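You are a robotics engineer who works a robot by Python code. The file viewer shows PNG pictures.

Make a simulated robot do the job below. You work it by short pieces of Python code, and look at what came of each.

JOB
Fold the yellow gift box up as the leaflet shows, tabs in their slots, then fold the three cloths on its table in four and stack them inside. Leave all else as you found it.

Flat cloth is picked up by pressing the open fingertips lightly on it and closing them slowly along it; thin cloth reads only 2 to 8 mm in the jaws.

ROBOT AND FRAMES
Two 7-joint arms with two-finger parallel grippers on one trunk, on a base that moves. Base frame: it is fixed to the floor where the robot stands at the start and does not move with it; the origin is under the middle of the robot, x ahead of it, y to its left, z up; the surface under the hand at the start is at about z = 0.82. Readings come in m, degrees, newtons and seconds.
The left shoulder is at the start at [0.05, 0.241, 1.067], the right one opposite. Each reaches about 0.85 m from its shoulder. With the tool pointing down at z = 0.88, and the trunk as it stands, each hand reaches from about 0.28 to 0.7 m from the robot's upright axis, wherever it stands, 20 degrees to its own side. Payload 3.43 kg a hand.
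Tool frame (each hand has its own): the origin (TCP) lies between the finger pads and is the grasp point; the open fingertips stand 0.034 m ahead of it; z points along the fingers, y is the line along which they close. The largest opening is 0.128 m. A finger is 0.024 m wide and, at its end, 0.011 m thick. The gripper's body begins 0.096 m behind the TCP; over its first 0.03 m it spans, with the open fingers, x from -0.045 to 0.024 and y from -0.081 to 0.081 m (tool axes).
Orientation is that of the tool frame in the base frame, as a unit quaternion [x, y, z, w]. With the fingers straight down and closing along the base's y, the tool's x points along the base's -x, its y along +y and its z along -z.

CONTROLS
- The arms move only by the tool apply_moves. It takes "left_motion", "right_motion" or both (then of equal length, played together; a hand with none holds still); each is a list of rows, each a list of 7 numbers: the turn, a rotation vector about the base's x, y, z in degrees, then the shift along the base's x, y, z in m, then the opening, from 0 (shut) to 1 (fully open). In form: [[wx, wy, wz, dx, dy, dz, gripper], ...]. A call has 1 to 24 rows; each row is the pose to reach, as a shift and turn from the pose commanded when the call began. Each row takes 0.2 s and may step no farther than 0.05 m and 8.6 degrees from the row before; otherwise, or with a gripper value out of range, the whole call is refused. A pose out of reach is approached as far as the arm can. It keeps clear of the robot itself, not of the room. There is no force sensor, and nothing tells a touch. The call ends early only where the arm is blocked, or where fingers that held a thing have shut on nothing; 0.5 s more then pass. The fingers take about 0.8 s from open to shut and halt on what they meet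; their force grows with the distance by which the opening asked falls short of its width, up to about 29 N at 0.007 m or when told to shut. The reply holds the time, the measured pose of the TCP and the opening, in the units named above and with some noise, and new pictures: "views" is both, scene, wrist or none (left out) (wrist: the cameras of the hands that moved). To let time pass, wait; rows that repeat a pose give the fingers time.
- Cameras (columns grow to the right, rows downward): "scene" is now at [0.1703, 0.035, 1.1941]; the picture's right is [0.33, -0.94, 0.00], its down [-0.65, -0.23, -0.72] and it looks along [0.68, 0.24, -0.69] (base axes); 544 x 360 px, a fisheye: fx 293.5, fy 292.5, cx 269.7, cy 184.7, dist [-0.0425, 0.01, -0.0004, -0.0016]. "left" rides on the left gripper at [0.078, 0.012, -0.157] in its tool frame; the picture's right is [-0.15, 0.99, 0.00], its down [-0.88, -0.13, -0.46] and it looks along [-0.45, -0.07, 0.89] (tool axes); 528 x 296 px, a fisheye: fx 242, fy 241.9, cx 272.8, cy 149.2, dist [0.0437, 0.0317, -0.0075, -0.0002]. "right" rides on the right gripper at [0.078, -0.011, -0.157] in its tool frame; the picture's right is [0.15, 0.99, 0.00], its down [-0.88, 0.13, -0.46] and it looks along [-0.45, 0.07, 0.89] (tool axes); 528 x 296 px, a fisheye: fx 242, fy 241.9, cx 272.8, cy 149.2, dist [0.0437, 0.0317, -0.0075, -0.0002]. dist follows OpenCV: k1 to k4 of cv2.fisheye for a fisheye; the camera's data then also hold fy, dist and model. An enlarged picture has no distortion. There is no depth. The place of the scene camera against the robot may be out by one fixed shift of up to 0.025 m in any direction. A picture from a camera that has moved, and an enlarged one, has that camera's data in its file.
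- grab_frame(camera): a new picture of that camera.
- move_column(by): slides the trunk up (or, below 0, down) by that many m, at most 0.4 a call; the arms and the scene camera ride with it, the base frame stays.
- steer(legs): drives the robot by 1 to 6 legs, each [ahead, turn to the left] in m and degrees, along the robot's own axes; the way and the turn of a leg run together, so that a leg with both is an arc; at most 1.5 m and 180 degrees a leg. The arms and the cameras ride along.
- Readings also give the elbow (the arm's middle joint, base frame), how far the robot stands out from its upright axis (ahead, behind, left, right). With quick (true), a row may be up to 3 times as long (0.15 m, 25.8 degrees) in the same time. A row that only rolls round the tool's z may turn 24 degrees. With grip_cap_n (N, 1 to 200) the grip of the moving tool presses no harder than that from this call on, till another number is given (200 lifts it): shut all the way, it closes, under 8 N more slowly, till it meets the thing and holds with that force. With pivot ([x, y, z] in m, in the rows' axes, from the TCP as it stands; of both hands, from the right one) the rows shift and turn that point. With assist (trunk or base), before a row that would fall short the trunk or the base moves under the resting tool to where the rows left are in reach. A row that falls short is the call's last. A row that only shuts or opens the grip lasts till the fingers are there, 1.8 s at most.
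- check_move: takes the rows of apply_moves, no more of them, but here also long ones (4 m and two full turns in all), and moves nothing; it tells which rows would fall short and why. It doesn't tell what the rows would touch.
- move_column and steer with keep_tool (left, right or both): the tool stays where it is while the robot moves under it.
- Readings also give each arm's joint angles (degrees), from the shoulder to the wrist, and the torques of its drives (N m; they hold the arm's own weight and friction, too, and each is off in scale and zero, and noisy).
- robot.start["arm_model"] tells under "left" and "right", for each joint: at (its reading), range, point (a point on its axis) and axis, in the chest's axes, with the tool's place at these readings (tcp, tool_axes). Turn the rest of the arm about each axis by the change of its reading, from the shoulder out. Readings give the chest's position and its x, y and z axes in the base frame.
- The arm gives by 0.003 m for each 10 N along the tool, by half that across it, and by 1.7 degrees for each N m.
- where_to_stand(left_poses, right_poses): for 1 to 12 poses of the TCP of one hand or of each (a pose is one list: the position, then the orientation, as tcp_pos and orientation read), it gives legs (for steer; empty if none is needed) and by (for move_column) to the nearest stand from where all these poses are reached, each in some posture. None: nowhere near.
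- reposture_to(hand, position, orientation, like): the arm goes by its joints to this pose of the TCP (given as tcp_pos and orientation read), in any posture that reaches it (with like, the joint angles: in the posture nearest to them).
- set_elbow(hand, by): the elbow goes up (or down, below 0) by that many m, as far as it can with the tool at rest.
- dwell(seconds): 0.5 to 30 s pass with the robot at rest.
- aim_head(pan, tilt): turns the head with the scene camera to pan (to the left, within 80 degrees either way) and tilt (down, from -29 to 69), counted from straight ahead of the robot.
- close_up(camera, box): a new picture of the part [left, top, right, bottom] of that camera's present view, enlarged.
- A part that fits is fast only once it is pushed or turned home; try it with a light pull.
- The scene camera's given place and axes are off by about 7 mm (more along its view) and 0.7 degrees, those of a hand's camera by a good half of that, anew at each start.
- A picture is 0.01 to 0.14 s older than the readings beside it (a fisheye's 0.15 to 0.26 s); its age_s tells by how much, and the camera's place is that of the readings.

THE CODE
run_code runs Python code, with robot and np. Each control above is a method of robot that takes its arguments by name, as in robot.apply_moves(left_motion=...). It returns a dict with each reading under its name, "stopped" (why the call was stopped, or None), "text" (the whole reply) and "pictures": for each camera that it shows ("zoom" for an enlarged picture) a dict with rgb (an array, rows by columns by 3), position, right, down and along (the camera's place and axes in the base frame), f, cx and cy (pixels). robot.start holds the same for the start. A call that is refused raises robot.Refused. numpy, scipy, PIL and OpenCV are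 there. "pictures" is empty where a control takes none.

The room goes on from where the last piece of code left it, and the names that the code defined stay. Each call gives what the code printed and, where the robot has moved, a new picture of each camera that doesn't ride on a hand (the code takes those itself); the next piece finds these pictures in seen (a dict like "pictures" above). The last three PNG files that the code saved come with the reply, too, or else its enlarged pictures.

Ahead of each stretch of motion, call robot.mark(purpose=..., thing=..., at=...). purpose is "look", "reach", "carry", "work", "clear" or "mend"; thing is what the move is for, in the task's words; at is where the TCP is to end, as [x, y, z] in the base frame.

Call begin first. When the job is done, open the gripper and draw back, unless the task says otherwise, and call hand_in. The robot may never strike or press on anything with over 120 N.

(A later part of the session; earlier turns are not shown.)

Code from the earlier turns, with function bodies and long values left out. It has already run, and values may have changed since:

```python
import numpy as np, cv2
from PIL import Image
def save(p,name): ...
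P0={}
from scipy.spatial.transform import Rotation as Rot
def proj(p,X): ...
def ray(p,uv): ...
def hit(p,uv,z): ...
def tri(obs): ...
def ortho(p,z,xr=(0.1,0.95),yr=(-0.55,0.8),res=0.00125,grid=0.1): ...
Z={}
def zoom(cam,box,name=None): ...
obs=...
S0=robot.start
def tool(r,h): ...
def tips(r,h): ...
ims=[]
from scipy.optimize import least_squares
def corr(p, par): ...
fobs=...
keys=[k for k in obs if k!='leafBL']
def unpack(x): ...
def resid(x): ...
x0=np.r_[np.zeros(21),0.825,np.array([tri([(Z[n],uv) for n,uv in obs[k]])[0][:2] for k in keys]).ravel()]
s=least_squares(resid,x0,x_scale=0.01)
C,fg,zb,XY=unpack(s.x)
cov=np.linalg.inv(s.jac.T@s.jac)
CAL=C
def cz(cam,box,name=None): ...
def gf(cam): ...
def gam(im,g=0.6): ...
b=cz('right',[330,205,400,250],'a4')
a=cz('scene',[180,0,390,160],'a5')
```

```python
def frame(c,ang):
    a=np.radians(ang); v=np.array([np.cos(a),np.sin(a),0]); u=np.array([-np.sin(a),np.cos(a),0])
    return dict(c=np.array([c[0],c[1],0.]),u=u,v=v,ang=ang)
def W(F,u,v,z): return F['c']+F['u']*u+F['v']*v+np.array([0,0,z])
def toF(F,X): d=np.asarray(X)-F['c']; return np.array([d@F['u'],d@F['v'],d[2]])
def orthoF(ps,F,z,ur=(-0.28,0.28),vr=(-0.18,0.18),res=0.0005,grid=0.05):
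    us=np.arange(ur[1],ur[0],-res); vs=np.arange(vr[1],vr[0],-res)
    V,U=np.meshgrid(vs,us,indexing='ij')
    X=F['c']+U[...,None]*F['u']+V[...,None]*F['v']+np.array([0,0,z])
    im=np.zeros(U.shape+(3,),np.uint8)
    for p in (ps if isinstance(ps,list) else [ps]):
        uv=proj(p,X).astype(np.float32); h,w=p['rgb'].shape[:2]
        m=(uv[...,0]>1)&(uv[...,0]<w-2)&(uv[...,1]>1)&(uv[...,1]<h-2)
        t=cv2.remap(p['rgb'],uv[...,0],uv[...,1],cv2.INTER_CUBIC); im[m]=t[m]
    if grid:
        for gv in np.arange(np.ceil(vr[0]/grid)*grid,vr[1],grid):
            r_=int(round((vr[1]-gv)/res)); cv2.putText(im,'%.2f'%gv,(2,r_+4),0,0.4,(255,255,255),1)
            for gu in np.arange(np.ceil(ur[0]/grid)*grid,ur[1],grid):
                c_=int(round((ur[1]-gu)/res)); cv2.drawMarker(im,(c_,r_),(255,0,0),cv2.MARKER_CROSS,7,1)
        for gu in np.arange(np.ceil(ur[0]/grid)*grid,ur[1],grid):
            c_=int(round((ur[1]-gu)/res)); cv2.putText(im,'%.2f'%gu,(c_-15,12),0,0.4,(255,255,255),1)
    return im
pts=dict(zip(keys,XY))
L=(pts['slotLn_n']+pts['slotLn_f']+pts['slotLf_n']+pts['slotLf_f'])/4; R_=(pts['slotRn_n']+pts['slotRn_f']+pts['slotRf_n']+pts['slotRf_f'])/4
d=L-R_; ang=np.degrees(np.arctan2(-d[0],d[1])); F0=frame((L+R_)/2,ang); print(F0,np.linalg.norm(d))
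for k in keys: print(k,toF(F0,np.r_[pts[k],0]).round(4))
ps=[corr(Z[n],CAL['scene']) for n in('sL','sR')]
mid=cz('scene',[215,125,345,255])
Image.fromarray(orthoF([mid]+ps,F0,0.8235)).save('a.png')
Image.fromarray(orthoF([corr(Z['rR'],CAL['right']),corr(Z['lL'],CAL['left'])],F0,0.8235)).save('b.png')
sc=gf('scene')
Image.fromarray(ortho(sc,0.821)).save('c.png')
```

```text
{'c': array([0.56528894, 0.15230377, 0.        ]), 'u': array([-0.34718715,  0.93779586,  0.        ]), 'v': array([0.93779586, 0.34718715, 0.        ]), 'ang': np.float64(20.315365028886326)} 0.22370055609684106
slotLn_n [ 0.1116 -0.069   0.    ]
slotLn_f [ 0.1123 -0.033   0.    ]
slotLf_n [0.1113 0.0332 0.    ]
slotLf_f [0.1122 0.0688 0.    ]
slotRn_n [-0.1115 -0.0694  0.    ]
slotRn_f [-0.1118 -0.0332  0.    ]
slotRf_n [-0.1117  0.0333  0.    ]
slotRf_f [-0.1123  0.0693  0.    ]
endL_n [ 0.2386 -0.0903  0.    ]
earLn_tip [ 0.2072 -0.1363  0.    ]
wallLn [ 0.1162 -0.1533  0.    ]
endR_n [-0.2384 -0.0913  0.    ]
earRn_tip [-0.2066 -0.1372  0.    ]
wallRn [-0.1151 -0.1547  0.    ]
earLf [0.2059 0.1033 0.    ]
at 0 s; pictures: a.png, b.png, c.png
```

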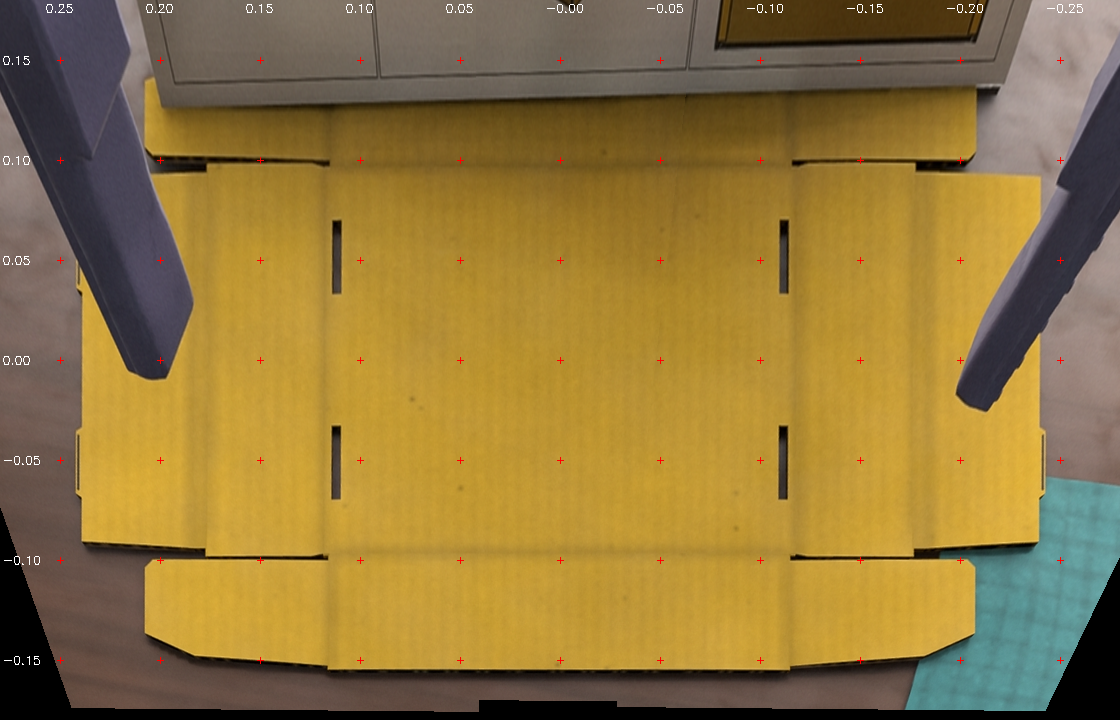

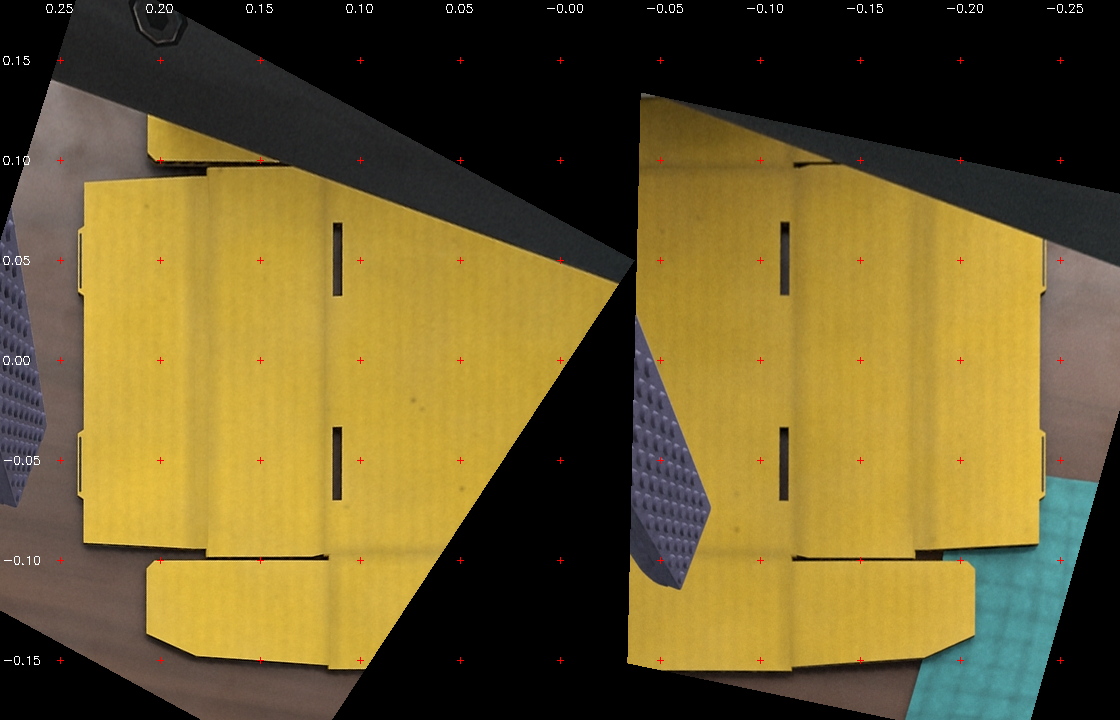

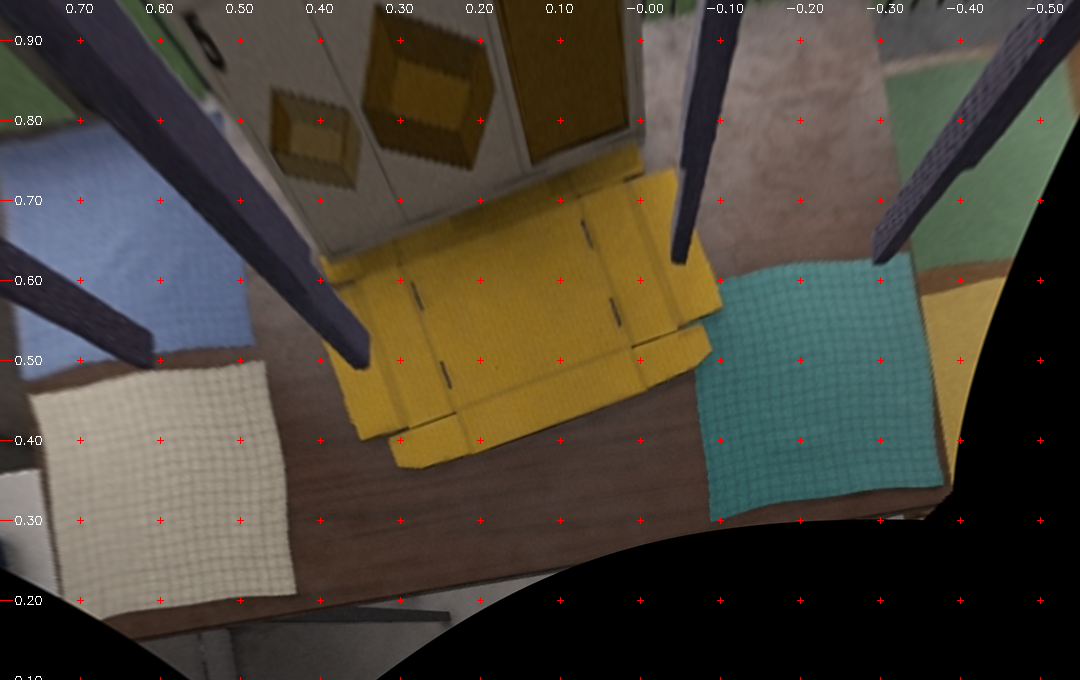

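```python
from scipy.spatial.transform import Slerp
GM=0.128; ZH=np.array([0,0,1.])
CMD={h:[np.array(S0[h+'_tcp_pos']),Rot.from_quat(S0[h+'_orientation']).as_matrix(),1.0] for h in('left','right')}
LAST=S0
def unit(a): a=np.asarray(a,float); return a/np.linalg.norm(a)
def mkR(z,x):
    z=unit(z); x=np.asarray(x,float); x=unit(x-(x@z)*z); return np.stack([x,np.cross(z,x),z],1)
def rotv(axis,deg): return Rot.from_rotvec(unit(axis)*np.radians(deg)).as_matrix()
def angle(A,B): return np.degrees(np.linalg.norm(Rot.from_matrix(A@B.T).as_rotvec()))
def pose_at(pt,R,g,local):   # pose whose tool-frame point 'local' is at pt
    return [np.asarray(pt,float)-R@np.asarray(local,float),R,g]
def lerp(a,b,t):
    R=Rot.from_rotvec(Rot.from_matrix(b[1]@a[1].T).as_rotvec()*t).as_matrix()@a[1]
    return [a[0]+(b[0]-a[0])*t,R,a[2]+(b[2]-a[2])*t]
def seg(a,b,n=None,step=0.035,rs=7.5):
    if n is None: n=int(max(1,np.ceil(np.linalg.norm(b[0]-a[0])/step),np.ceil(angle(a[1],b[1])/rs)))
    return [lerp(a,b,(i+1)/n) for i in range(n)]
def bez(ps,n=None,step=0.04,rs=8.0,ease=True):
    # flowing path through control poses (de Casteljau), resampled so that no row is too long
    def ev(t):
        q=ps
        while len(q)>1: q=[lerp(q[i],q[i+1],t) for i in range(len(q)-1)]
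        return q[0]
    T=np.linspace(0,1,81); Q=[ev(t) for t in T]
    c=np.r_[0,np.cumsum([max(np.linalg.norm(Q[i+1][0]-Q[i][0])/step,angle(Q[i+1][1],Q[i][1])/rs,1e-6) for i in range(80)])]
    nn=int(np.ceil(c[-1]))+(1 if ease else 0)
    if n is None or n<nn: n=nn
    w=np.ones(n)
    if ease and n>2: w[0]=0.55; w[-1]=0.45
    s=np.cumsum(w)/w.sum()*c[-1]
    return [ev(np.interp(x,c,T)) for x in s]
def rows(base,path):
    return [list(np.degrees(Rot.from_matrix(R@base[1].T).as_rotvec()))+list(p-base[0])+[float(np.clip(g,0,1))] for p,R,g in path]
def fl(rs): return [[float(x) for x in r] for r in rs]
def report(r,hs=('left','right')):
    for h in hs:
        p,R=tool(r,h); print(h,'tcp',p.round(4),'err mm',((p-CMD[h][0])*1000).round(1),'deg',round(angle(R,CMD[h][1]),2),'gap',r[h+'_finger_gap'],'q',r[h+'_joint angles'])
def go(left=None,right=None,views='none',quiet=False,**kw):
    global LAST
    P={h:list(p) for h,p in(('left',left),('right',right)) if p}
    n=max(len(p) for p in P.values())
    for p in P.values(): p+=[p[-1]]*(n-len(p))
    k=int(np.ceil(n/24)); cuts=np.linspace(0,n,k+1).round().astype(int)
    for i in range(k):
        a={h+'_motion':fl(rows(CMD[h],p[cuts[i]:cuts[i+1]])) for h,p in P.items()}
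        r=robot.apply_moves(**a,views=views,**kw); LAST=r
        for h,p in P.items(): CMD[h]=list(p[cuts[i+1]-1])
        if r['stopped']:
            print('STOPPED',r['stopped']); print(r['text']); break
    if not quiet: print('t',r['t']); report(r,P.keys())
    return r
def sync(h,g=None):
    p,R=tool(LAST,h); CMD[h]=[p,R,CMD[h][2] if g is None else g]
def chk(left=None,right=None):
    a={h+'_motion':fl(rows(CMD[h],p)) for h,p in(('left',left),('right',right)) if p}
    r=robot.check_move(**a); print(r['text']); return r
def mark(purpose,thing,at): robot.mark(purpose=purpose,thing=thing,at=[float(x) for x in at])
ZB=0.8235; ZT=0.8205
def holder(F,u,v,z,side,lean,g):
    # side=+1: hand leans toward +u; jaws along v, camera on the inner, upper side; the lowest fingertip corners at height z
    a=np.radians(lean); R=mkR(-np.cos(a)*ZH-side*np.sin(a)*F['u'],-side*F['u'])
    return pose_at(W(F,u,v,z),R,g,[-0.012 if lean>0 else 0,0,0.034])
F1=frame((0.44,0.18),F0['ang'])
hA=holder(F0,0.01,0,ZB+0.03,1,35,0.62); hB=holder(F0,0.01,0,ZB,1,35,0.62); hC=holder(F1,0.01,0,ZB,1,35,0.62)
mid=lerp(CMD['left'],hA,0.5)
chk(left=[mid,hA,hB,hC])
def lifter(F,u,sv,vv,z,tilt,g):
    # right hand, jaws along v, camera toward +u; the pad corner of the finger on side sv (-1 near, +1 far) at (u,vv,z); hand leans outward by tilt
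    a=np.radians(tilt); R=mkR(-np.cos(a)*ZH-sv*np.sin(a)*F['v'],F['u'])
    sy=np.sign(R[:,1]@F['v'])*sv
    return pose_at(W(F,u,vv,z),R,g,[0,sy*g*GM/2,0.034])
l1=lifter(F1,-0.07,-1,-0.158,ZT+0.03,5,0.55); l2=lifter(F1,-0.07,-1,-0.158,ZT,5,0.55); l3=lifter(F1,-0.07,-1,-0.07,ZT+0.05,5,0.55)
l4=lifter(F1,-0.07,1,0.158,ZT+0.08,5,0.55); l5=lifter(F1,-0.07,1,0.158,ZT,5,0.55);l6=lifter(F1,-0.07,1,0.07,ZT+0.05,5,0.55)
chk(left=[mid,hA,hB,hC]+[hC]*6,right=[CMD['right']]*4+[l1,l2,l3,l4,l5,l6])
print(hB,l2)
```

```text
every row is in reach
right hand would fall short: row 8, 9, 10 (row 8: the arm would meet the robot's body; short by 0.102 m and 6.0 degrees; no clear posture reaches the last pose from here; it does with the base 0.1 m ahead and 0.0 to the left; it does with the tool turned by [14.0, -6.0, -1.0] degrees about the base axes; with assist the robot looks for a place from which the rows are in reach)
[array([0.55845915, 0.17075188, 0.85823409]), array([[ 2.84399066e-01, -9.37795863e-01,  1.99138370e-01],
       [-7.68197398e-01, -3.47187153e-01, -5.37897609e-01],
       [ 5.73576436e-01, -2.77555756e-17, -8.19152044e-01]]), 0.62] [array([0.34623719, 0.07064438, 0.8574385 ]), array([[-3.47187153e-01,  9.34227267e-01,  8.17342950e-02],
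       [ 9.37795863e-01,  3.45866001e-01,  3.02593542e-02],
       [ 1.08247955e-18,  8.71557427e-02, -9.96194698e-01]]), 0.55]
at 0 s; pictures: scene
```

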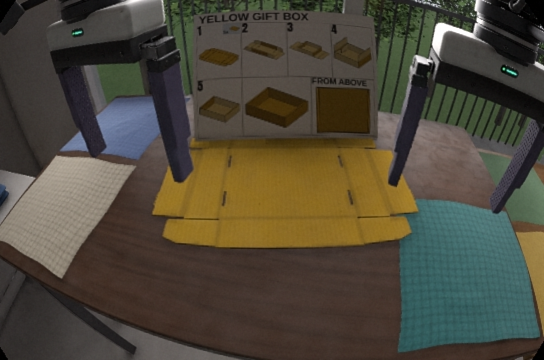

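```python
for ul,lean,uu in[(0.01,35,-0.09),(0.04,35,-0.07),(0.04,45,-0.07),(0.06,35,-0.09),(0.08,35,-0.09)]:
    hC=holder(F1,ul,0,ZB,1,lean,0.62)
    l1=lifter(F1,uu,-1,-0.158,ZT+0.03,5,0.55); l2=lifter(F1,uu,-1,-0.158,ZT,5,0.55); l3=lifter(F1,uu,-1,-0.07,ZT+0.05,5,0.55)
    l4=lifter(F1,uu,1,0.158,ZT+0.08,5,0.55); l5=lifter(F1,uu,1,0.158,ZT,5,0.55);l6=lifter(F1,uu,1,0.07,ZT+0.05,5,0.55)
    print(ul,lean,uu,end=': ')
    chk(left=[mid,hA,hB,hC]+[hC]*6,right=[CMD['right']]*4+[l1,l2,l3,l4,l5,l6])
hX=[CMD['left'][0]+np.array([0,0.2,0]),CMD['left'][1],1]
chk(left=[hX]*10,right=[CMD['right']]*4+[l1,l2,l3,l4,l5,l6])
```

```text
0.01 35 -0.09: right hand would fall short: row 8, 9, 10 (row 8: the arm would meet the robot's body; short by 0.089 m and 5.0 degrees; no clear posture reaches the last pose from here; it does with the base 0.1 m ahead and 0.0 to the left; it does with the tool turned by [14.0, -6.0, -1.0] degrees about the base axes; with assist the robot looks for a place from which the rows are in reach)
0.04 35 -0.07: right hand would fall short: row 8, 9, 10 (row 8: the arm would meet the robot's body; short by 0.102 m and 6.0 degrees; no clear posture reaches the last pose from here; it does with the base 0.1 m ahead and 0.0 to the left; it does with the tool turned by [14.0, -6.0, -1.0] degrees about the base axes; with assist the robot looks for a place from which the rows are in reach)
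0.04 45 -0.07: right hand would fall short: row 8, 9, 10 (row 8: the arm would meet the robot's body; short by 0.102 m and 6.0 degrees; no clear posture reaches the last pose from here; it does with the base 0.1 m ahead and 0.0 to the left; it does with the tool turned by [14.0, -6.0, -1.0] degrees about the base axes; with assist the robot looks for a place from which the rows are in reach)
0.06 35 -0.09: right hand would fall short: row 8, 9, 10 (row 8: the arm would meet the robot's body; short by 0.089 m and 5.0 degrees; no clear posture reaches the last pose from here; it does with the base 0.1 m ahead and 0.0 to the left; it does with the tool turned by [14.0, -6.0, -1.0] degrees about the base axes; with assist the robot looks for a place from which the rows are in reach)
0.08 35 -0.09: right hand would fall short: row 8, 9, 10 (row 8: the arm would meet the robot's body; short by 0.089 m and 5.0 degrees; no clear posture reaches the last pose from here; it does with the base 0.1 m ahead and 0.0 to the left; it does with the tool turned by [14.0, -6.0, -1.0] degrees about the base axes; with assist the robot looks for a place from which the rows are in reach)
right hand would fall short: row 8, 9, 10 (row 8: the arm would meet the robot's body; short by 0.089 m and 5.0 degrees; no clear posture reaches the last pose from here; it does with the base 0.1 m ahead and 0.0 to the left; it does with the tool turned by [14.0, -6.0, -1.0] degrees about the base axes; with assist the robot looks for a place from which the rows are in reach)
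at 0 s; pictures: scene
```

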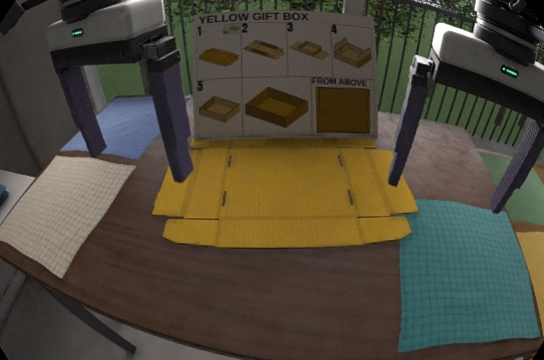

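```python
mark('reach','yellow gift box',[0.434,0.076,1.02])
r=robot.steer(legs=[[0,20]]); print(r['text'])
r=robot.aim_head(pan=0,tilt=50); LAST=r; print(r['text'])
sync('left'); sync('right')
```

```text
t: 1.7
left_tcp_pos: [0.2336, 0.3737, 1.0338]
left_orientation: [-0.176, 0.984, 0.0, 0.0]
left_finger_gap: 0.1281
left_joint angles: [-20.3, 127.5, 45.8, 115.0, -50.2, 91.3, -133.0]
left_joint torques: [7.04, 5.57, 4.71, -3.51, 0.03, 0.0, 0.05]
left_elbow: [-0.041, 0.495, 1.25]
right_tcp_pos: [0.4341, 0.0771, 1.0199]
right_orientation: [-0.175, 0.985, 0.0, 0.001]
right_finger_gap: 0.1281
right_joint angles: [119.1, 23.4, -93.9, 90.5, -63.3, 97.4, -112.0]
right_joint torques: [11.68, 0.78, 5.48, -2.32, 0.11, -0.05, 0.03]
right_elbow: [0.407, -0.219, 1.208]
trunk travel left (down, up): [-0.239, 0.162]
robot x, y, heading: [-0.0001, -0.0048, 20.1]
stands out: [0.48, 0.28, 0.55, 0.41]
chest position: [-0.0, 0.0001, 1.0674]
chest axes: [[0.9384, 0.3455, 0.0], [-0.3455, 0.9384, -0.0001], [0.0, 0.0001, 1.0]]
head pan, tilt: [19.2, 43.7]
t: 2.9
left_tcp_pos: [0.2335, 0.3738, 1.0338]
left_orientation: [-0.176, 0.984, 0.0, 0.0]
left_finger_gap: 0.1281
left_joint angles: [-20.3, 127.5, 45.8, 115.0, -50.2, 91.3, -133.0]
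left_joint torques: [7.54, 4.69, 4.61, -3.36, -0.02, 0.04, 0.01]
left_elbow: [-0.041, 0.495, 1.25]
right_tcp_pos: [0.4341, 0.0773, 1.0198]
right_orientation: [-0.175, 0.985, 0.0, 0.0]
right_finger_gap: 0.1281
right_joint angles: [119.0, 23.4, -93.9, 90.5, -63.3, 97.4, -112.0]
right_joint torques: [12.29, 0.56, 5.54, -2.69, 0.12, -0.01, 0.02]
right_elbow: [0.407, -0.218, 1.208]
trunk travel left (down, up): [-0.239, 0.162]
robot x, y, heading: [-0.0001, -0.0048, 20.1]
stands out: [0.48, 0.28, 0.55, 0.41]
chest position: [-0.0, -0.0, 1.0674]
chest axes: [[0.9383, 0.3459, 0.0], [-0.3459, 0.9383, 0.0], [0.0, 0.0, 1.0]]
head pan, tilt: [0.0, 50.1]
at 3 s; pictures: scene
```

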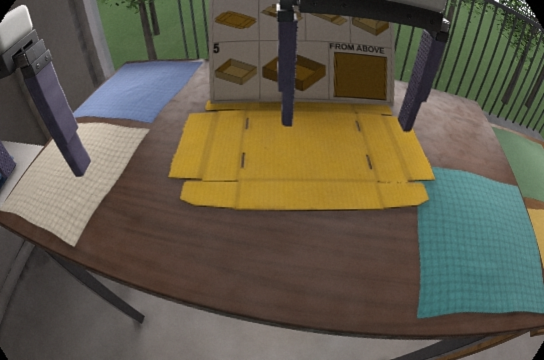

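```python
S1=LAST
def blank_lines(F,z=ZB):
    Ls=[]
    for su in(1,-1):
        for sv in(1,-1):
            Ls.append([(su*0.1095,sv*0.033),(su*0.114,sv*0.033),(su*0.114,sv*0.069),(su*0.1095,sv*0.069),(su*0.1095,sv*0.033)])
            Ls.append([(0,sv*0.154),(su*0.1155,sv*0.154),(su*0.182,sv*0.148),(su*0.207,sv*0.1365),(su*0.207,sv*0.1),(su*0.116,sv*0.1),(su*0.116,sv*0.098),(su*0.177,sv*0.098),(su*0.177,sv*0.093),(su*0.239,sv*0.091),(su*0.239,0)])
    return [[W(F,a,b,z) for a,b in l] for l in Ls]
def draw(p,lines,col=(255,0,0),im=None):
    im=p['rgb'].copy() if im is None else im
    for l in lines:
        uv=proj(p,np.array(l))
        if np.abs(uv).max()<5000: cv2.polylines(im,[np.round(uv*16).astype(np.int32)],False,col,1,cv2.LINE_AA,4)
    return im
def szoom(pts,pad=10,cam='scene',name=None):
    p=gf(cam); uv=proj(p,np.array(pts)); h,w=p['rgb'].shape[:2]
    lo=np.maximum(uv.min(0)-pad,0); hi=np.minimum(uv.max(0)+pad,[w-1,h-1])
    return cz(cam,[int(lo[0]),int(lo[1]),int(hi[0]),int(hi[1])],name)
a=szoom([W(F0,0.24,-0.15,ZB),W(F0,0.05,0.1,ZB)],name='t1'); b=szoom([W(F0,-0.24,-0.15,ZB),W(F0,-0.05,0.1,ZB)],name='t2')
Image.fromarray(np.hstack([draw(a,blank_lines(F0)),draw(b,blank_lines(F0))])).save('a.png')
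print({k:v for k,v in seen['scene'].items() if k!='rgb'})
ims=[]
for i,(h,sy) in enumerate([('left',-1),('right',1),('right',-1)]):
    T=tips(S1,h); p=szoom(list(T[(sy,sx)] for sx in(1,-1)),pad=22,name='g%d'%i); im=p['rgb'].copy()
    for sx in(-1,1):
        u=proj(p,T[(sy,sx)]); cv2.drawMarker(im,(int(u[0]),int(u[1])),(255,0,0) if sx>0 else (0,255,0),cv2.MARKER_CROSS,9,1)
    ims.append(im)
Image.fromarray(np.hstack(ims)).save('b.png')
hA=holder(F0,0.02,0,ZB+0.03,1,35,0.62); hB=holder(F0,0.02,0,ZB,1,35,0.62); hC=holder(F1,0.02,0,ZB,1,35,0.62)
mid=lerp(CMD['left'],hA,0.5)
uu=-0.07
l1=lifter(F1,uu,-1,-0.158,ZT+0.03,5,0.55); l2=lifter(F1,uu,-1,-0.158,ZT,5,0.55); l3=lifter(F1,uu,-1,-0.07,ZT+0.05,5,0.55)
l4=lifter(F1,uu,1,0.158,ZT+0.08,5,0.55); l5=lifter(F1,uu,1,0.158,ZT,5,0.55);l6=lifter(F1,uu,1,0.07,ZT+0.05,5,0.55)
l0=lifter(F1,-0.12,-1,-0.158,ZT+0.10,5,0.55)
chk(left=[mid,hA,hB,hC]+[hC]*6,right=[lerp(CMD['right'],l0,0.5),l0,l0,l0]+[l1,l2,l3,l4,l5,l6])
```

```text
{'position': array([0.1578, 0.0582, 1.1828]), 'right': array([ 0.3462, -0.9382,  0.    ]), 'down': array([-0.7193, -0.2654, -0.642 ]), 'along': array([ 0.6023,  0.2222, -0.7667]), 'f': 293.5, 'cx': 269.7, 'cy': 184.7, 'fy': 292.5, 'dist': array([-0.0425,  0.01  , -0.0004, -0.0016]), 'model': 'fisheye', 'age_s': 0.223}
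left hand would fall short: row 2, 3, 4 (row 2: joint 1, 2 at its end (1 is at the shoulder); short by 0.169 m and 40.0 degrees; another posture of the arm reaches the last pose; with assist the robot looks for a place from which the rows are in reach)
at 3 s; pictures: scene, a.png, b.png
```

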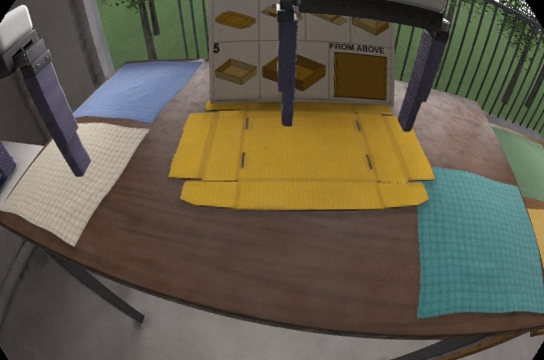

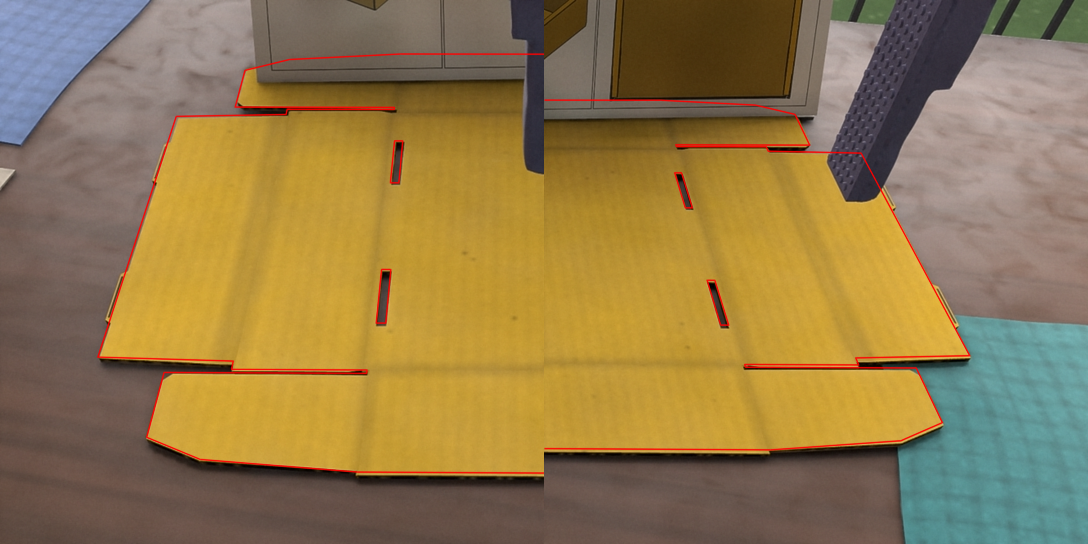

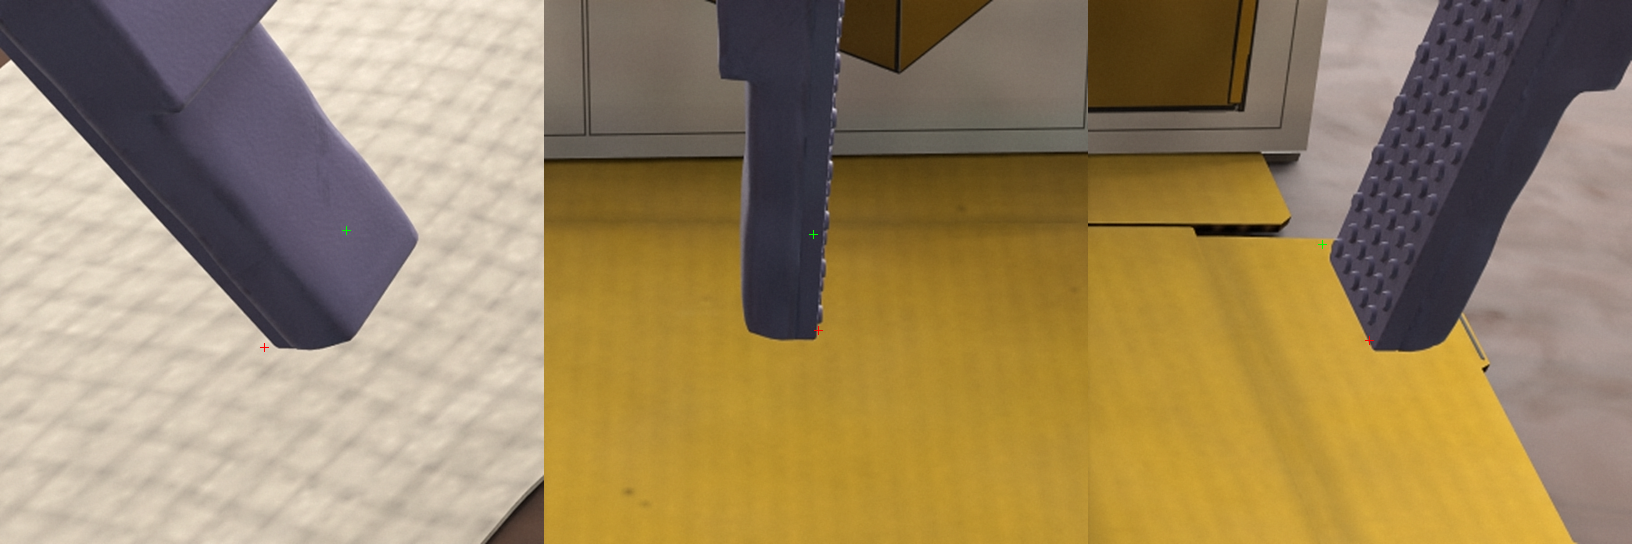

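```python
AM=S0['arm_model']
def fk(h,q,r=None,joints=False):
    r=r or LAST; m=AM[h]; T=np.eye(4); J=[]
    for i in range(7):
        p=np.array(m['point'][i]); J.append((T@np.r_[p,1])[:3])
        Ri=rotv(m['axis'][i],q[i]-m['at'][i]); Ti=np.eye(4); Ti[:3,:3]=Ri; Ti[:3,3]=p-Ri@p; T=T@Ti
    p=(T@np.r_[m['tcp'],1])[:3]; R=T[:3,:3]@np.array(m['tool_axes']).T
    Rc=np.array(r['chest axes']).T; pc=np.array(r['chest position'])
    if joints: return [pc+Rc@j for j in J]
    return pc+Rc@p,Rc@R
print(fk('left',LAST['left_joint angles'])[0],LAST['left_tcp_pos'])
def ik(h,pose,q0,w=0.002,r=None):
    rg=np.array(AM[h]['range'])
    def f(q):
        p,R=fk(h,q,r); return np.r_[(p-pose[0])*100,Rot.from_matrix(R@pose[1].T).as_rotvec()*30,(q-q0)*w]
    q0=np.clip(np.array(q0,float),rg[:,0]+1,rg[:,1]-1)
    s=least_squares(f,q0,bounds=(rg[:,0],rg[:,1])); return s.x,np.linalg.norm(s.fun[:6])
hH=holder(F0,0.16,-0.17,ZB+0.12,1,25,0.62)
for nm,ps in(('hH',hH),('hA',hA),('hC',hC)):
    for q0 in([60,30,-60,90,-60,60,0],[100,40,-90,90,-60,90,0],[20,60,-20,100,-60,60,0]):
        q,e=ik('left',ps,q0); print(nm,q.round(0),round(e,3),fk('left',q,joints=True)[3].round(3))
# does a row path that first lowers the hand get there without a change of posture?
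for via in([0.22,0.33,0.93],[0.26,0.22,0.93],[0.18,0.40,0.92]):
    v=lerp(CMD['left'],hA,0.6); v[0]=np.array(via); print(via,end=' ')
    chk(left=[v,hA,hB,hC],right=[lerp(CMD['right'],l0,0.5),l0,l0,l0])
```

```text
[0.23349067 0.37384313 1.03391425] [0.2335, 0.3738, 1.0338]
hH [ 85.  44. -60. 109. -74.  94. -22.] 0.0 [0.112 0.516 1.057]
hH [101.  48. -80. 109. -65.  82. -26.] 0.0 [0.09  0.524 1.114]
hH [ 73.  37. -43. 109. -82. 105. -19.] 0.001 [0.136 0.495 1.007]
hA [ 82.  15. -72.  60. -79.  76. -48.] 0.002 [0.227 0.404 1.033]
hA [ 89.  16. -84.  60. -68.  70. -50.] 0.001 [0.226 0.41  1.063]
hA [ 75.  11. -56.  60. -94.  85. -47.] 0.002 [0.23  0.387 0.998]
hC [ 72.  38. -68.  98. -84.  73. -34.] 0.0 [0.134 0.493 0.994]
hC [ 85.  40. -86.  98. -74.  62. -37.] 0.001 [0.133 0.503 1.047]
hC [ 59.  32. -50.  98. -94.  85. -34.] 0.001 [0.137 0.466 0.938]
[0.22, 0.33, 0.93] left hand would fall short: row 2, 3, 4 (row 2: joint 1, 2 at its end (1 is at the shoulder); short by 0.127 m and 13.0 degrees; another posture of the arm reaches the last pose; with assist the robot looks for a place from which the rows are in reach)
[0.26, 0.22, 0.93] left hand would fall short: row 2, 3, 4 (row 2: joint 1, 2 at its end (1 is at the shoulder); short by 0.141 m and 17.0 degrees; another posture of the arm reaches the last pose; with assist the robot looks for a place from which the rows are in reach)
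[0.18, 0.4, 0.92] left hand would fall short: row 2, 3, 4 (row 2: joint 1, 2 at its end (1 is at the shoulder); short by 0.125 m and 10.0 degrees; another posture of the arm reaches the last pose; with assist the robot looks for a place from which the rows are in reach)
at 3 s; pictures: scene
```

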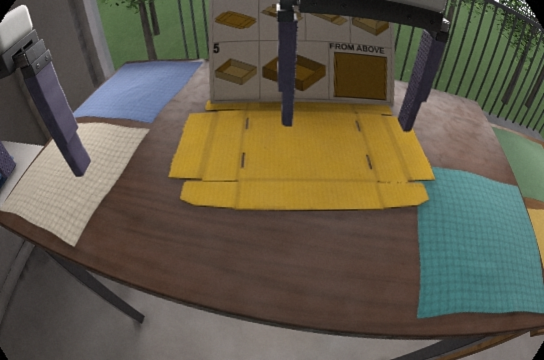

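```python
hH=holder(F0,0.20,-0.17,ZB+0.15,1,25,1.0); print(hH[0])
qL,e=ik('left',hH,[95,45,-75,105,-68,85,-25]); print(qL.round(0),e)
q0=np.array(LAST['left_joint angles'])
for t in np.linspace(0,1,11):
    q=q0+(qL-q0)*t; p,R=fk('left',q); print(round(t,1),p.round(3),R[:,2].round(2),fk('left',q,joints=True)[3].round(3))
```

```text
[0.33521338 0.28411716 1.00938588]
[ 99.  52. -71. 107. -64.  91. -29.] 0.00010579424852733708
0.0 [0.233 0.374 1.034] [ 0.  0. -1.] [-0.041  0.495  1.25 ]
0.1 [0.219 0.417 1.043] [ 0.09 -0.05 -0.99] [-0.09   0.504  1.228]
0.2 [0.206 0.446 1.04 ] [ 0.18 -0.13 -0.98] [-0.124  0.513  1.194]
0.3 [0.202 0.461 1.03 ] [ 0.26 -0.22 -0.94] [-0.143  0.523  1.153]
0.4 [0.209 0.462 1.016] [ 0.32 -0.32 -0.89] [-0.143  0.532  1.112]
0.5 [0.227 0.45  1.004] [ 0.34 -0.41 -0.85] [-0.127  0.541  1.076]
0.6 [0.252 0.425 0.997] [ 0.34 -0.49 -0.81] [-0.096  0.548  1.05 ]
0.7 [0.279 0.392 0.996] [ 0.3  -0.54 -0.79] [-0.055  0.552  1.04 ]
0.8 [0.303 0.353 1.   ] [ 0.25 -0.54 -0.8 ] [-0.009  0.552  1.045]
0.9 [0.322 0.315 1.005] [ 0.19 -0.5  -0.85] [0.035 0.546 1.068]
1.0 [0.335 0.284 1.009] [ 0.15 -0.4  -0.91] [0.072 0.532 1.104]
at 3 s; pictures: none, as the robot has not moved
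```

```python
mark('reach','yellow gift box',hH[0])
r=robot.reposture_to(hand='left',position=[float(x) for x in hH[0]],orientation=[float(x) for x in Rot.from_matrix(hH[1]).as_quat()],like=[float(x) for x in qL])
LAST=r; print(r['text']); CMD['left']=list(hH); report(r)
l0=lifter(F1,-0.13,-1,-0.16,ZT+0.08,5,0.55)
chk(left=[lerp(CMD['left'],hA,0.5),hA,hB,hC]+[hC]*6,right=[lerp(CMD['right'],l0,0.5),l0,l0,l0]+[l1,l2,l3,l4,l5,l6])
```

```text
t: 7.4
left_tcp_pos: [0.3346, 0.2841, 1.0094]
left_orientation: [0.803, -0.556, 0.177, 0.123]
left_finger_gap: 0.1281
left_joint angles: [96.7, 51.9, -68.9, 107.3, -64.9, 91.9, -28.0]
left_joint torques: [11.78, -0.44, 5.89, -0.61, 0.16, -0.46, 0.06]
left_elbow: [0.074, 0.532, 1.099]
right_tcp_pos: [0.434, 0.0774, 1.0197]
right_orientation: [-0.176, 0.984, 0.0, 0.001]
right_finger_gap: 0.1281
right_joint angles: [119.0, 23.4, -93.9, 90.6, -63.3, 97.3, -111.9]
right_joint torques: [11.92, 1.06, 5.42, -2.84, 0.09, 0.02, 0.0]
right_elbow: [0.407, -0.218, 1.209]
trunk travel left (down, up): [-0.239, 0.162]
robot x, y, heading: [-0.0001, -0.0048, 20.1]
stands out: [0.49, 0.28, 0.54, 0.41]
chest position: [0.0, 0.0, 1.0681]
chest axes: [[0.9383, 0.3459, 0.0], [-0.3459, 0.9383, 0.0], [0.0, 0.0, 1.0]]
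head pan, tilt: [0.0, 50.1]
left tcp [0.3346 0.2841 1.0094] err mm [-0.6 -0.   0. ] deg 0.3 gap 0.1281 q [96.7, 51.9, -68.9, 107.3, -64.9, 91.9, -28.0]
right tcp [0.434  0.0774 1.0197] err mm [-0.1  0.1 -0.1] deg 0.18 gap 0.1281 q [119.0, 23.4, -93.9, 90.6, -63.3, 97.3, -111.9]
every row is in reach
at 7 s; pictures: scene
```

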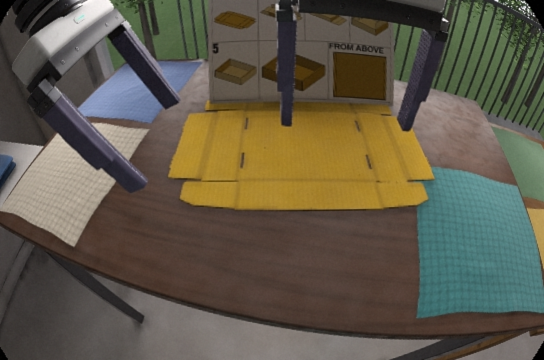

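```python
UH=0.02
hA=holder(F0,UH,0,ZB+0.06,1,35,0.62); hB=holder(F0,UH,0,ZB+0.004,1,35,0.62)
mark('reach','yellow gift box',hB[0])
pl=bez([CMD['left'],hA,hA,hB],n=14); pr=bez([CMD['right'],l0],n=14)
go(left=pl,right=pr)
print(LAST['left_joint torques'])
hB=holder(F0,UH,0,ZB-0.002,1,35,0.62)
go(left=seg(CMD['left'],hB,2)); print(LAST['left_joint torques'])
```

```text
t 10.6
left tcp [0.5544 0.1801 0.8619] err mm [-0.6 -0.  -0.3] deg 0.33 gap 0.0803 q [81.4, 15.1, -75.7, 60.4, -77.4, 72.3, -49.3]
right tcp [0.3656 0.0137 0.9373] err mm [ 0.4  0.  -0.1] deg 0.21 gap 0.072 q [128.4, 34.6, -108.9, 123.7, -66.1, 76.8, -8.4]
[16.23, -0.05, 5.49, 1.61, 0.38, -0.54, 0.03]
t 11.3
left tcp [0.5549 0.1806 0.8584] err mm [-0.1  0.5  2.2] deg 0.26 gap 0.0803 q [81.1, 15.1, -75.8, 60.2, -77.6, 71.9, -49.6]
[14.88, -0.8, 4.62, 1.1, 0.2, -0.28, -0.03]
at 11 s; pictures: scene
```

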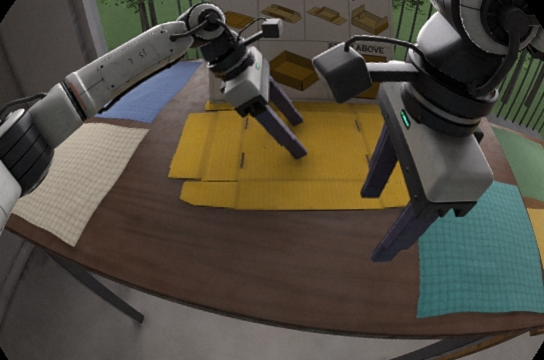

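```python
ZB=0.8238
ref=szoom([W(F0,-0.23,0.08,ZB),W(F0,-0.15,0.16,ZB+0.03)],name='ref')
hB=holder(F0,UH,0,ZB-0.004,1,35,0.62); hC=holder(F1,UH,0,ZB-0.004,1,35,0.62)
mark('carry','yellow gift box',hC[0])
h1=lerp(hB,hC,0.27)
go(left=[hB]+bez([hB,h1],n=4))
a=szoom([W(F0,0.24,-0.18,ZB),W(F0,0.05,0.16,ZB)],name='t1'); b=szoom([W(F0,-0.24,-0.15,ZB),W(F0,-0.05,0.1,ZB)],name='t2')
Fm=frame(F0['c'][:2]+(F1['c']-F0['c'])[:2]*0.27,F0['ang'])
lf=[[np.array([0.61408841, 0.38255057, 0.82491046]),np.array([0.61408841, 0.38255057, 0.84491046])]]
Image.fromarray(np.hstack([draw(a,blank_lines(Fm)+lf),draw(b,blank_lines(Fm))])).save('a.png')
```

```text
t 12.8
left tcp [0.5228 0.1871 0.8583] err mm [ 1.6 -0.5  3.8] deg 0.51 gap 0.0798 q [80.5, 22.5, -77.4, 72.4, -77.2, 69.3, -44.8]
at 13 s; pictures: scene, a.png
```

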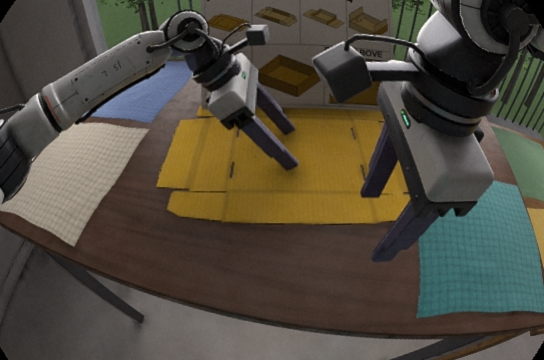

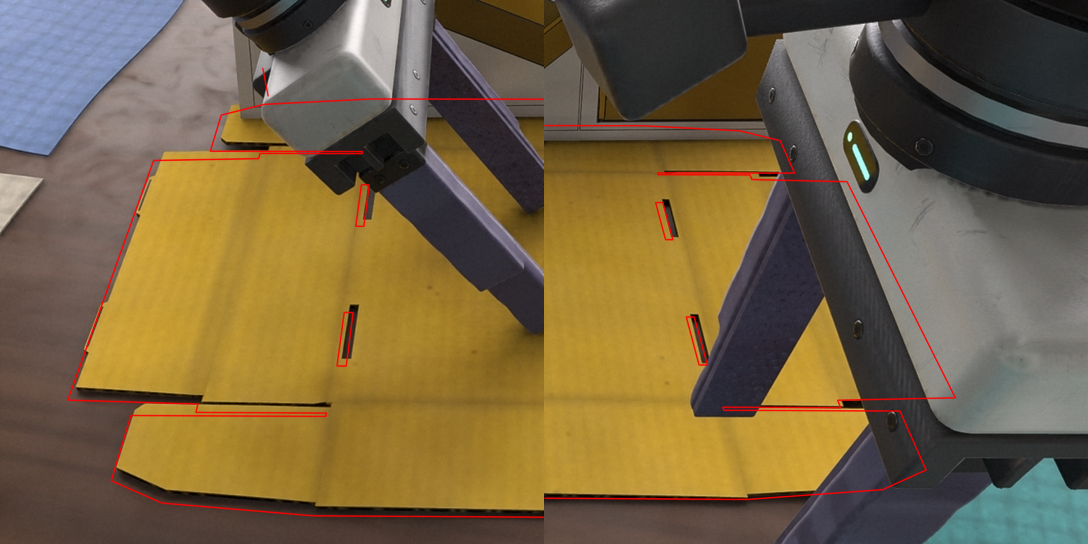

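```python
a=cz('scene',[195,85,240,130],'m1'); b=cz('scene',[340,80,400,135],'m2')
Image.fromarray(gam(np.hstack([a['rgb'],b['rgb']]))).save('a.png')
pl=gf('left'); pr=gf('right')
Image.fromarray(cv2.resize(np.vstack([pl['rgb'],pr['rgb']]),None,fx=2,fy=2,interpolation=cv2.INTER_CUBIC)).save('b.png')
Image.fromarray(np.hstack([orthoF(pl,F0,ZB,ur=(-0.28,0.28),vr=(-0.2,0.25),res=0.0008),orthoF(pr,F0,ZB,ur=(-0.28,0.28),vr=(-0.2,0.25),res=0.0008)])).save('c.png')
```

```text
at 13 s; pictures: a.png, b.png, c.png
```

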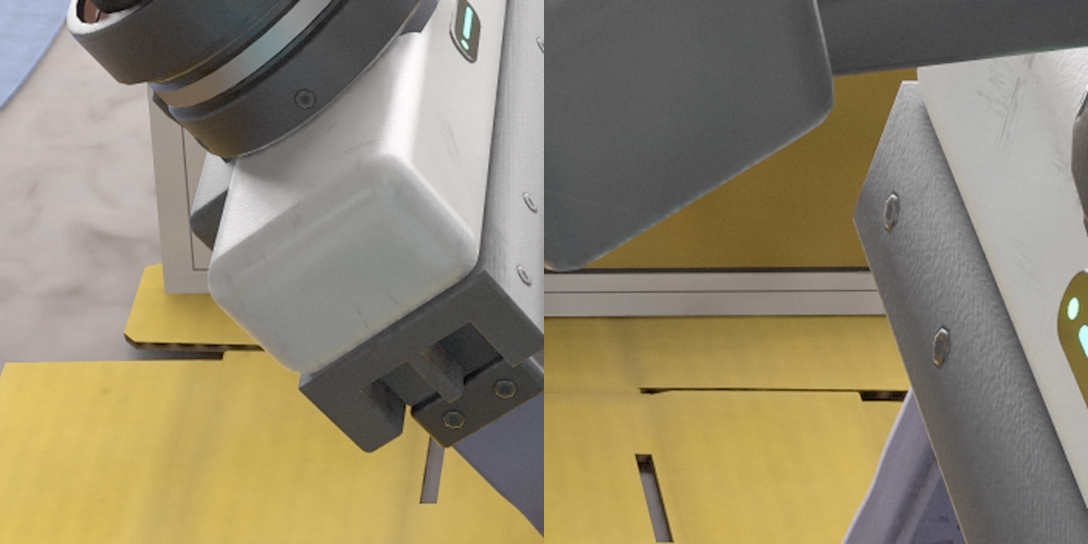

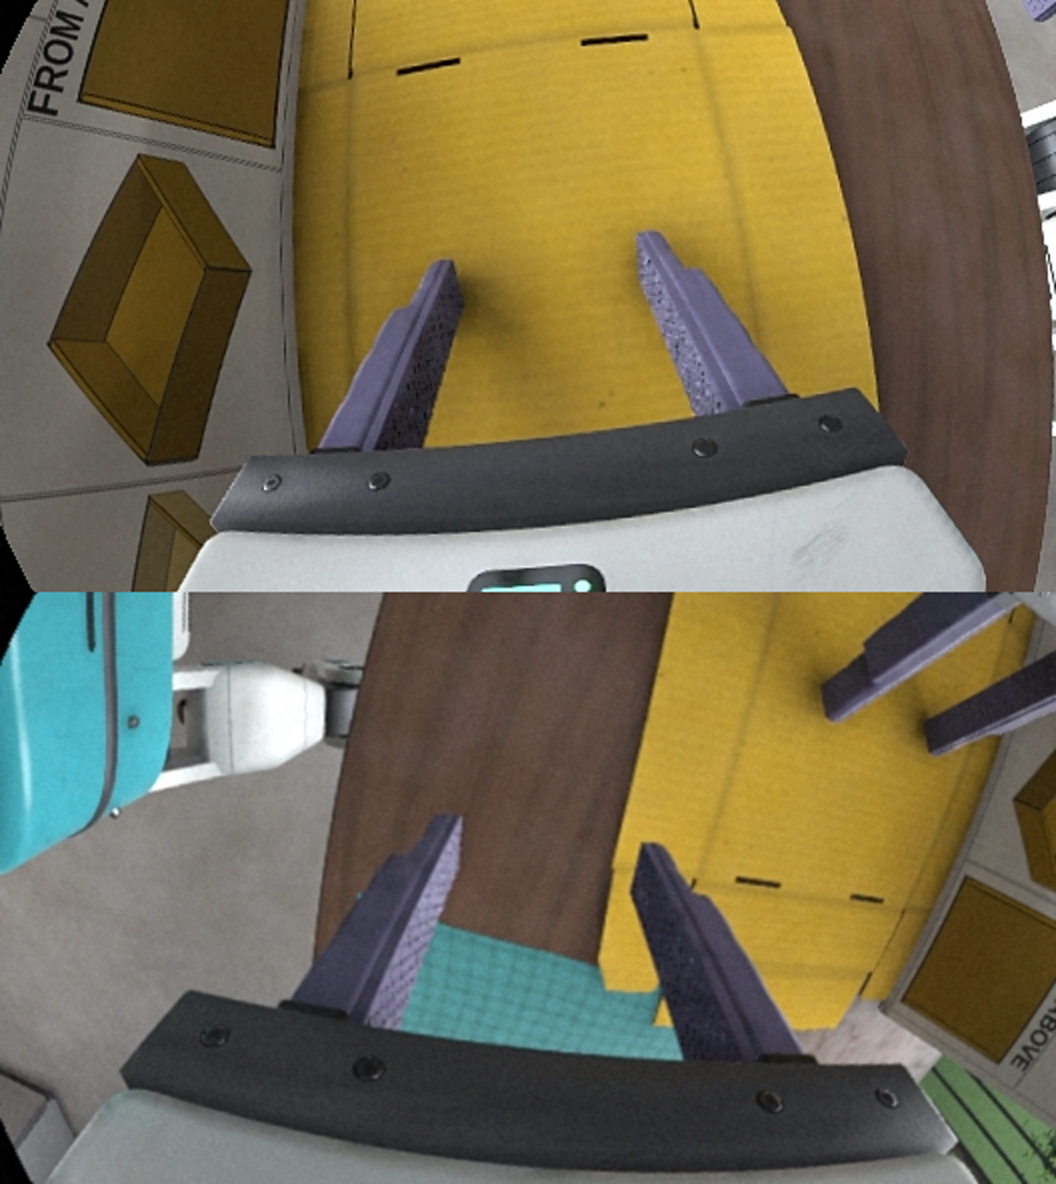

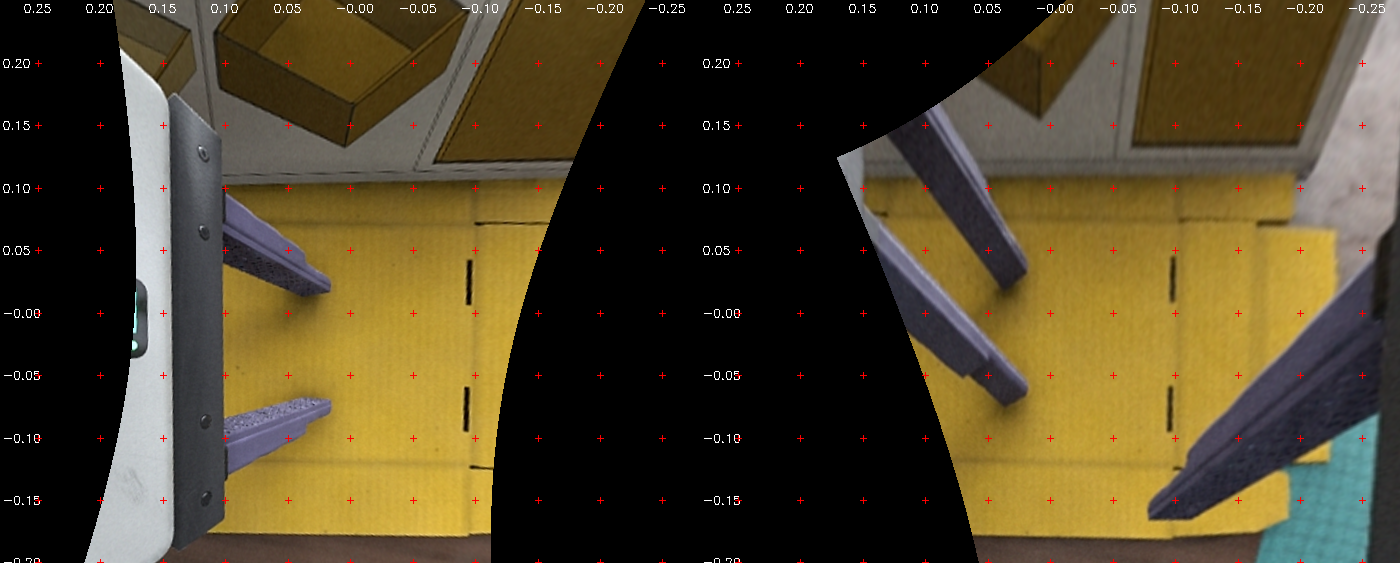

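```python
p=Z['a5']
BL=hit(p,(69,449),0.8245); BR=hit(p,(463,441),0.8245); w=np.linalg.norm(BL-BR); print(toF(F0,BL),toF(F0,BR),w)
e=unit(BL-BR)
def f(x):
    up=np.cos(x[0])*ZH+np.sin(x[0])*np.cross(e,ZH)
    return np.r_[proj(p,BL+up*x[1])-(44,128),proj(p,BR+up*x[1])-(485,124)]
s=least_squares(f,[0.3,0.3]); print(np.degrees(s.x[0]),s.x[1],s.fun)
LEAF0=(BL,BR,np.cos(s.x[0])*ZH+np.sin(s.x[0])*np.cross(e,ZH),s.x[1])
def leaf_lines():
    BL,BR,up,H=LEAF0; return [[BL,BR,BR+up*H,BL+up*H,BL]]
print('now BL',toF(F0,hit(Z['m1'],(164,292),0.8245)), 'edge',toF(F0,hit(Z['m2'],(150,317),0.8245)))
def pusher(u,v,z,tilt=15,g=1.0):
    a=np.radians(tilt); R=mkR(-np.cos(a)*ZH+np.sin(a)*F0['v'],-F0['v'])
    return pose_at(W(F0,u,v,z),R,g,[-0.012,0,0.034])
pA=pusher(-0.09,0.03,ZB+0.07); pB=pusher(-0.045,0.098,ZB+0.02); pC=pusher(-0.057,0.138,ZB+0.02)
chk(right=[lerp(CMD['right'],pA,0.5),pA,pB,pC])
```

```text
[0.19923013 0.12620917 0.8245    ] [-0.22170811  0.13585148  0.8245    ] 0.4210486561302236
30.607217758595503 0.3010498752568798 [ 0.19736617  0.20748981  0.11243105 -0.2177627 ]
now BL [0.21261605 0.10264862 0.8245    ] edge [-0.1238633   0.10558414  0.8245    ]
every row is in reach
at 13 s; pictures: scene
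```

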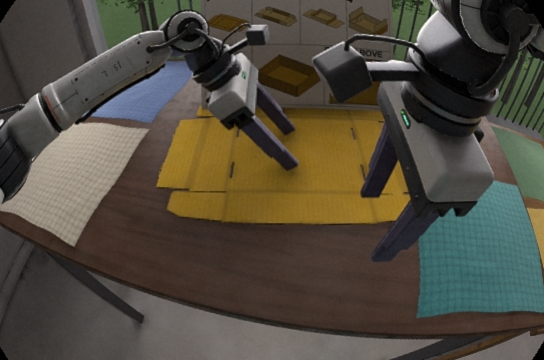

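```python
pA=pusher(-0.11,0.0,ZB+0.07,5); pB=pusher(-0.045,0.104,ZB+0.015,5); pC=pusher(-0.058,0.1405,ZB+0.015,5)
mark('mend','leaflet',pC[0])
path=bez([CMD['right'],pA,pA,pB])
hl=list(CMD['left']); h2=[hl[0]-F0['v']*0.02,hl[1],hl[2]]
pr=path+bez([pB,pC],n=6); pl=[hl]*(len(path)+2)+bez([hl,h2],n=4)
chk(left=pl[:24],right=pr[:24])
go(left=pl,right=pr)
a=szoom([W(F0,0.26,0.0,ZB),W(F0,0.12,0.16,ZB+0.05)],name='t1'); b=szoom([W(F0,-0.26,0.0,ZB),W(F0,-0.1,0.16,ZB+0.05)],name='t2')
Image.fromarray(np.hstack([draw(a,leaf_lines()),draw(b,leaf_lines())])).save('a.png')
pl=gf('left'); pr=gf('right')
Image.fromarray(cv2.resize(np.vstack([draw(pl,leaf_lines()),draw(pr,leaf_lines())]),None,fx=2,fy=2,interpolation=cv2.INTER_CUBIC)).save('b.png')
```

```text
right hand would fall short: row 15, 16, 17, 18, 19, 20, 21 (row 15: the arm is stretched; short by 0.01 m and 0.0 degrees; no clear posture reaches the last pose from here; it does with the base 0.1 m ahead and 0.0 to the left; it does with the tool turned by [27.0, -13.0, 2.0] degrees about the base axes; with assist the robot looks for a place from which the rows are in reach)
t 16.3
left tcp [0.5216 0.1876 0.8582] err mm [19.2  6.9  3.7] deg 0.43 gap 0.08 q [80.7, 22.6, -77.4, 72.6, -77.2, 69.6, -44.6]
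right tcp [0.6581 0.1336 0.8757] err mm [-45.1  -7.9   4.1] deg 0.42 gap 0.126 q [95.5, -7.7, -104.0, 11.1, -75.8, 87.8, -161.9]
at 17 s; pictures: scene, a.png, b.png
```

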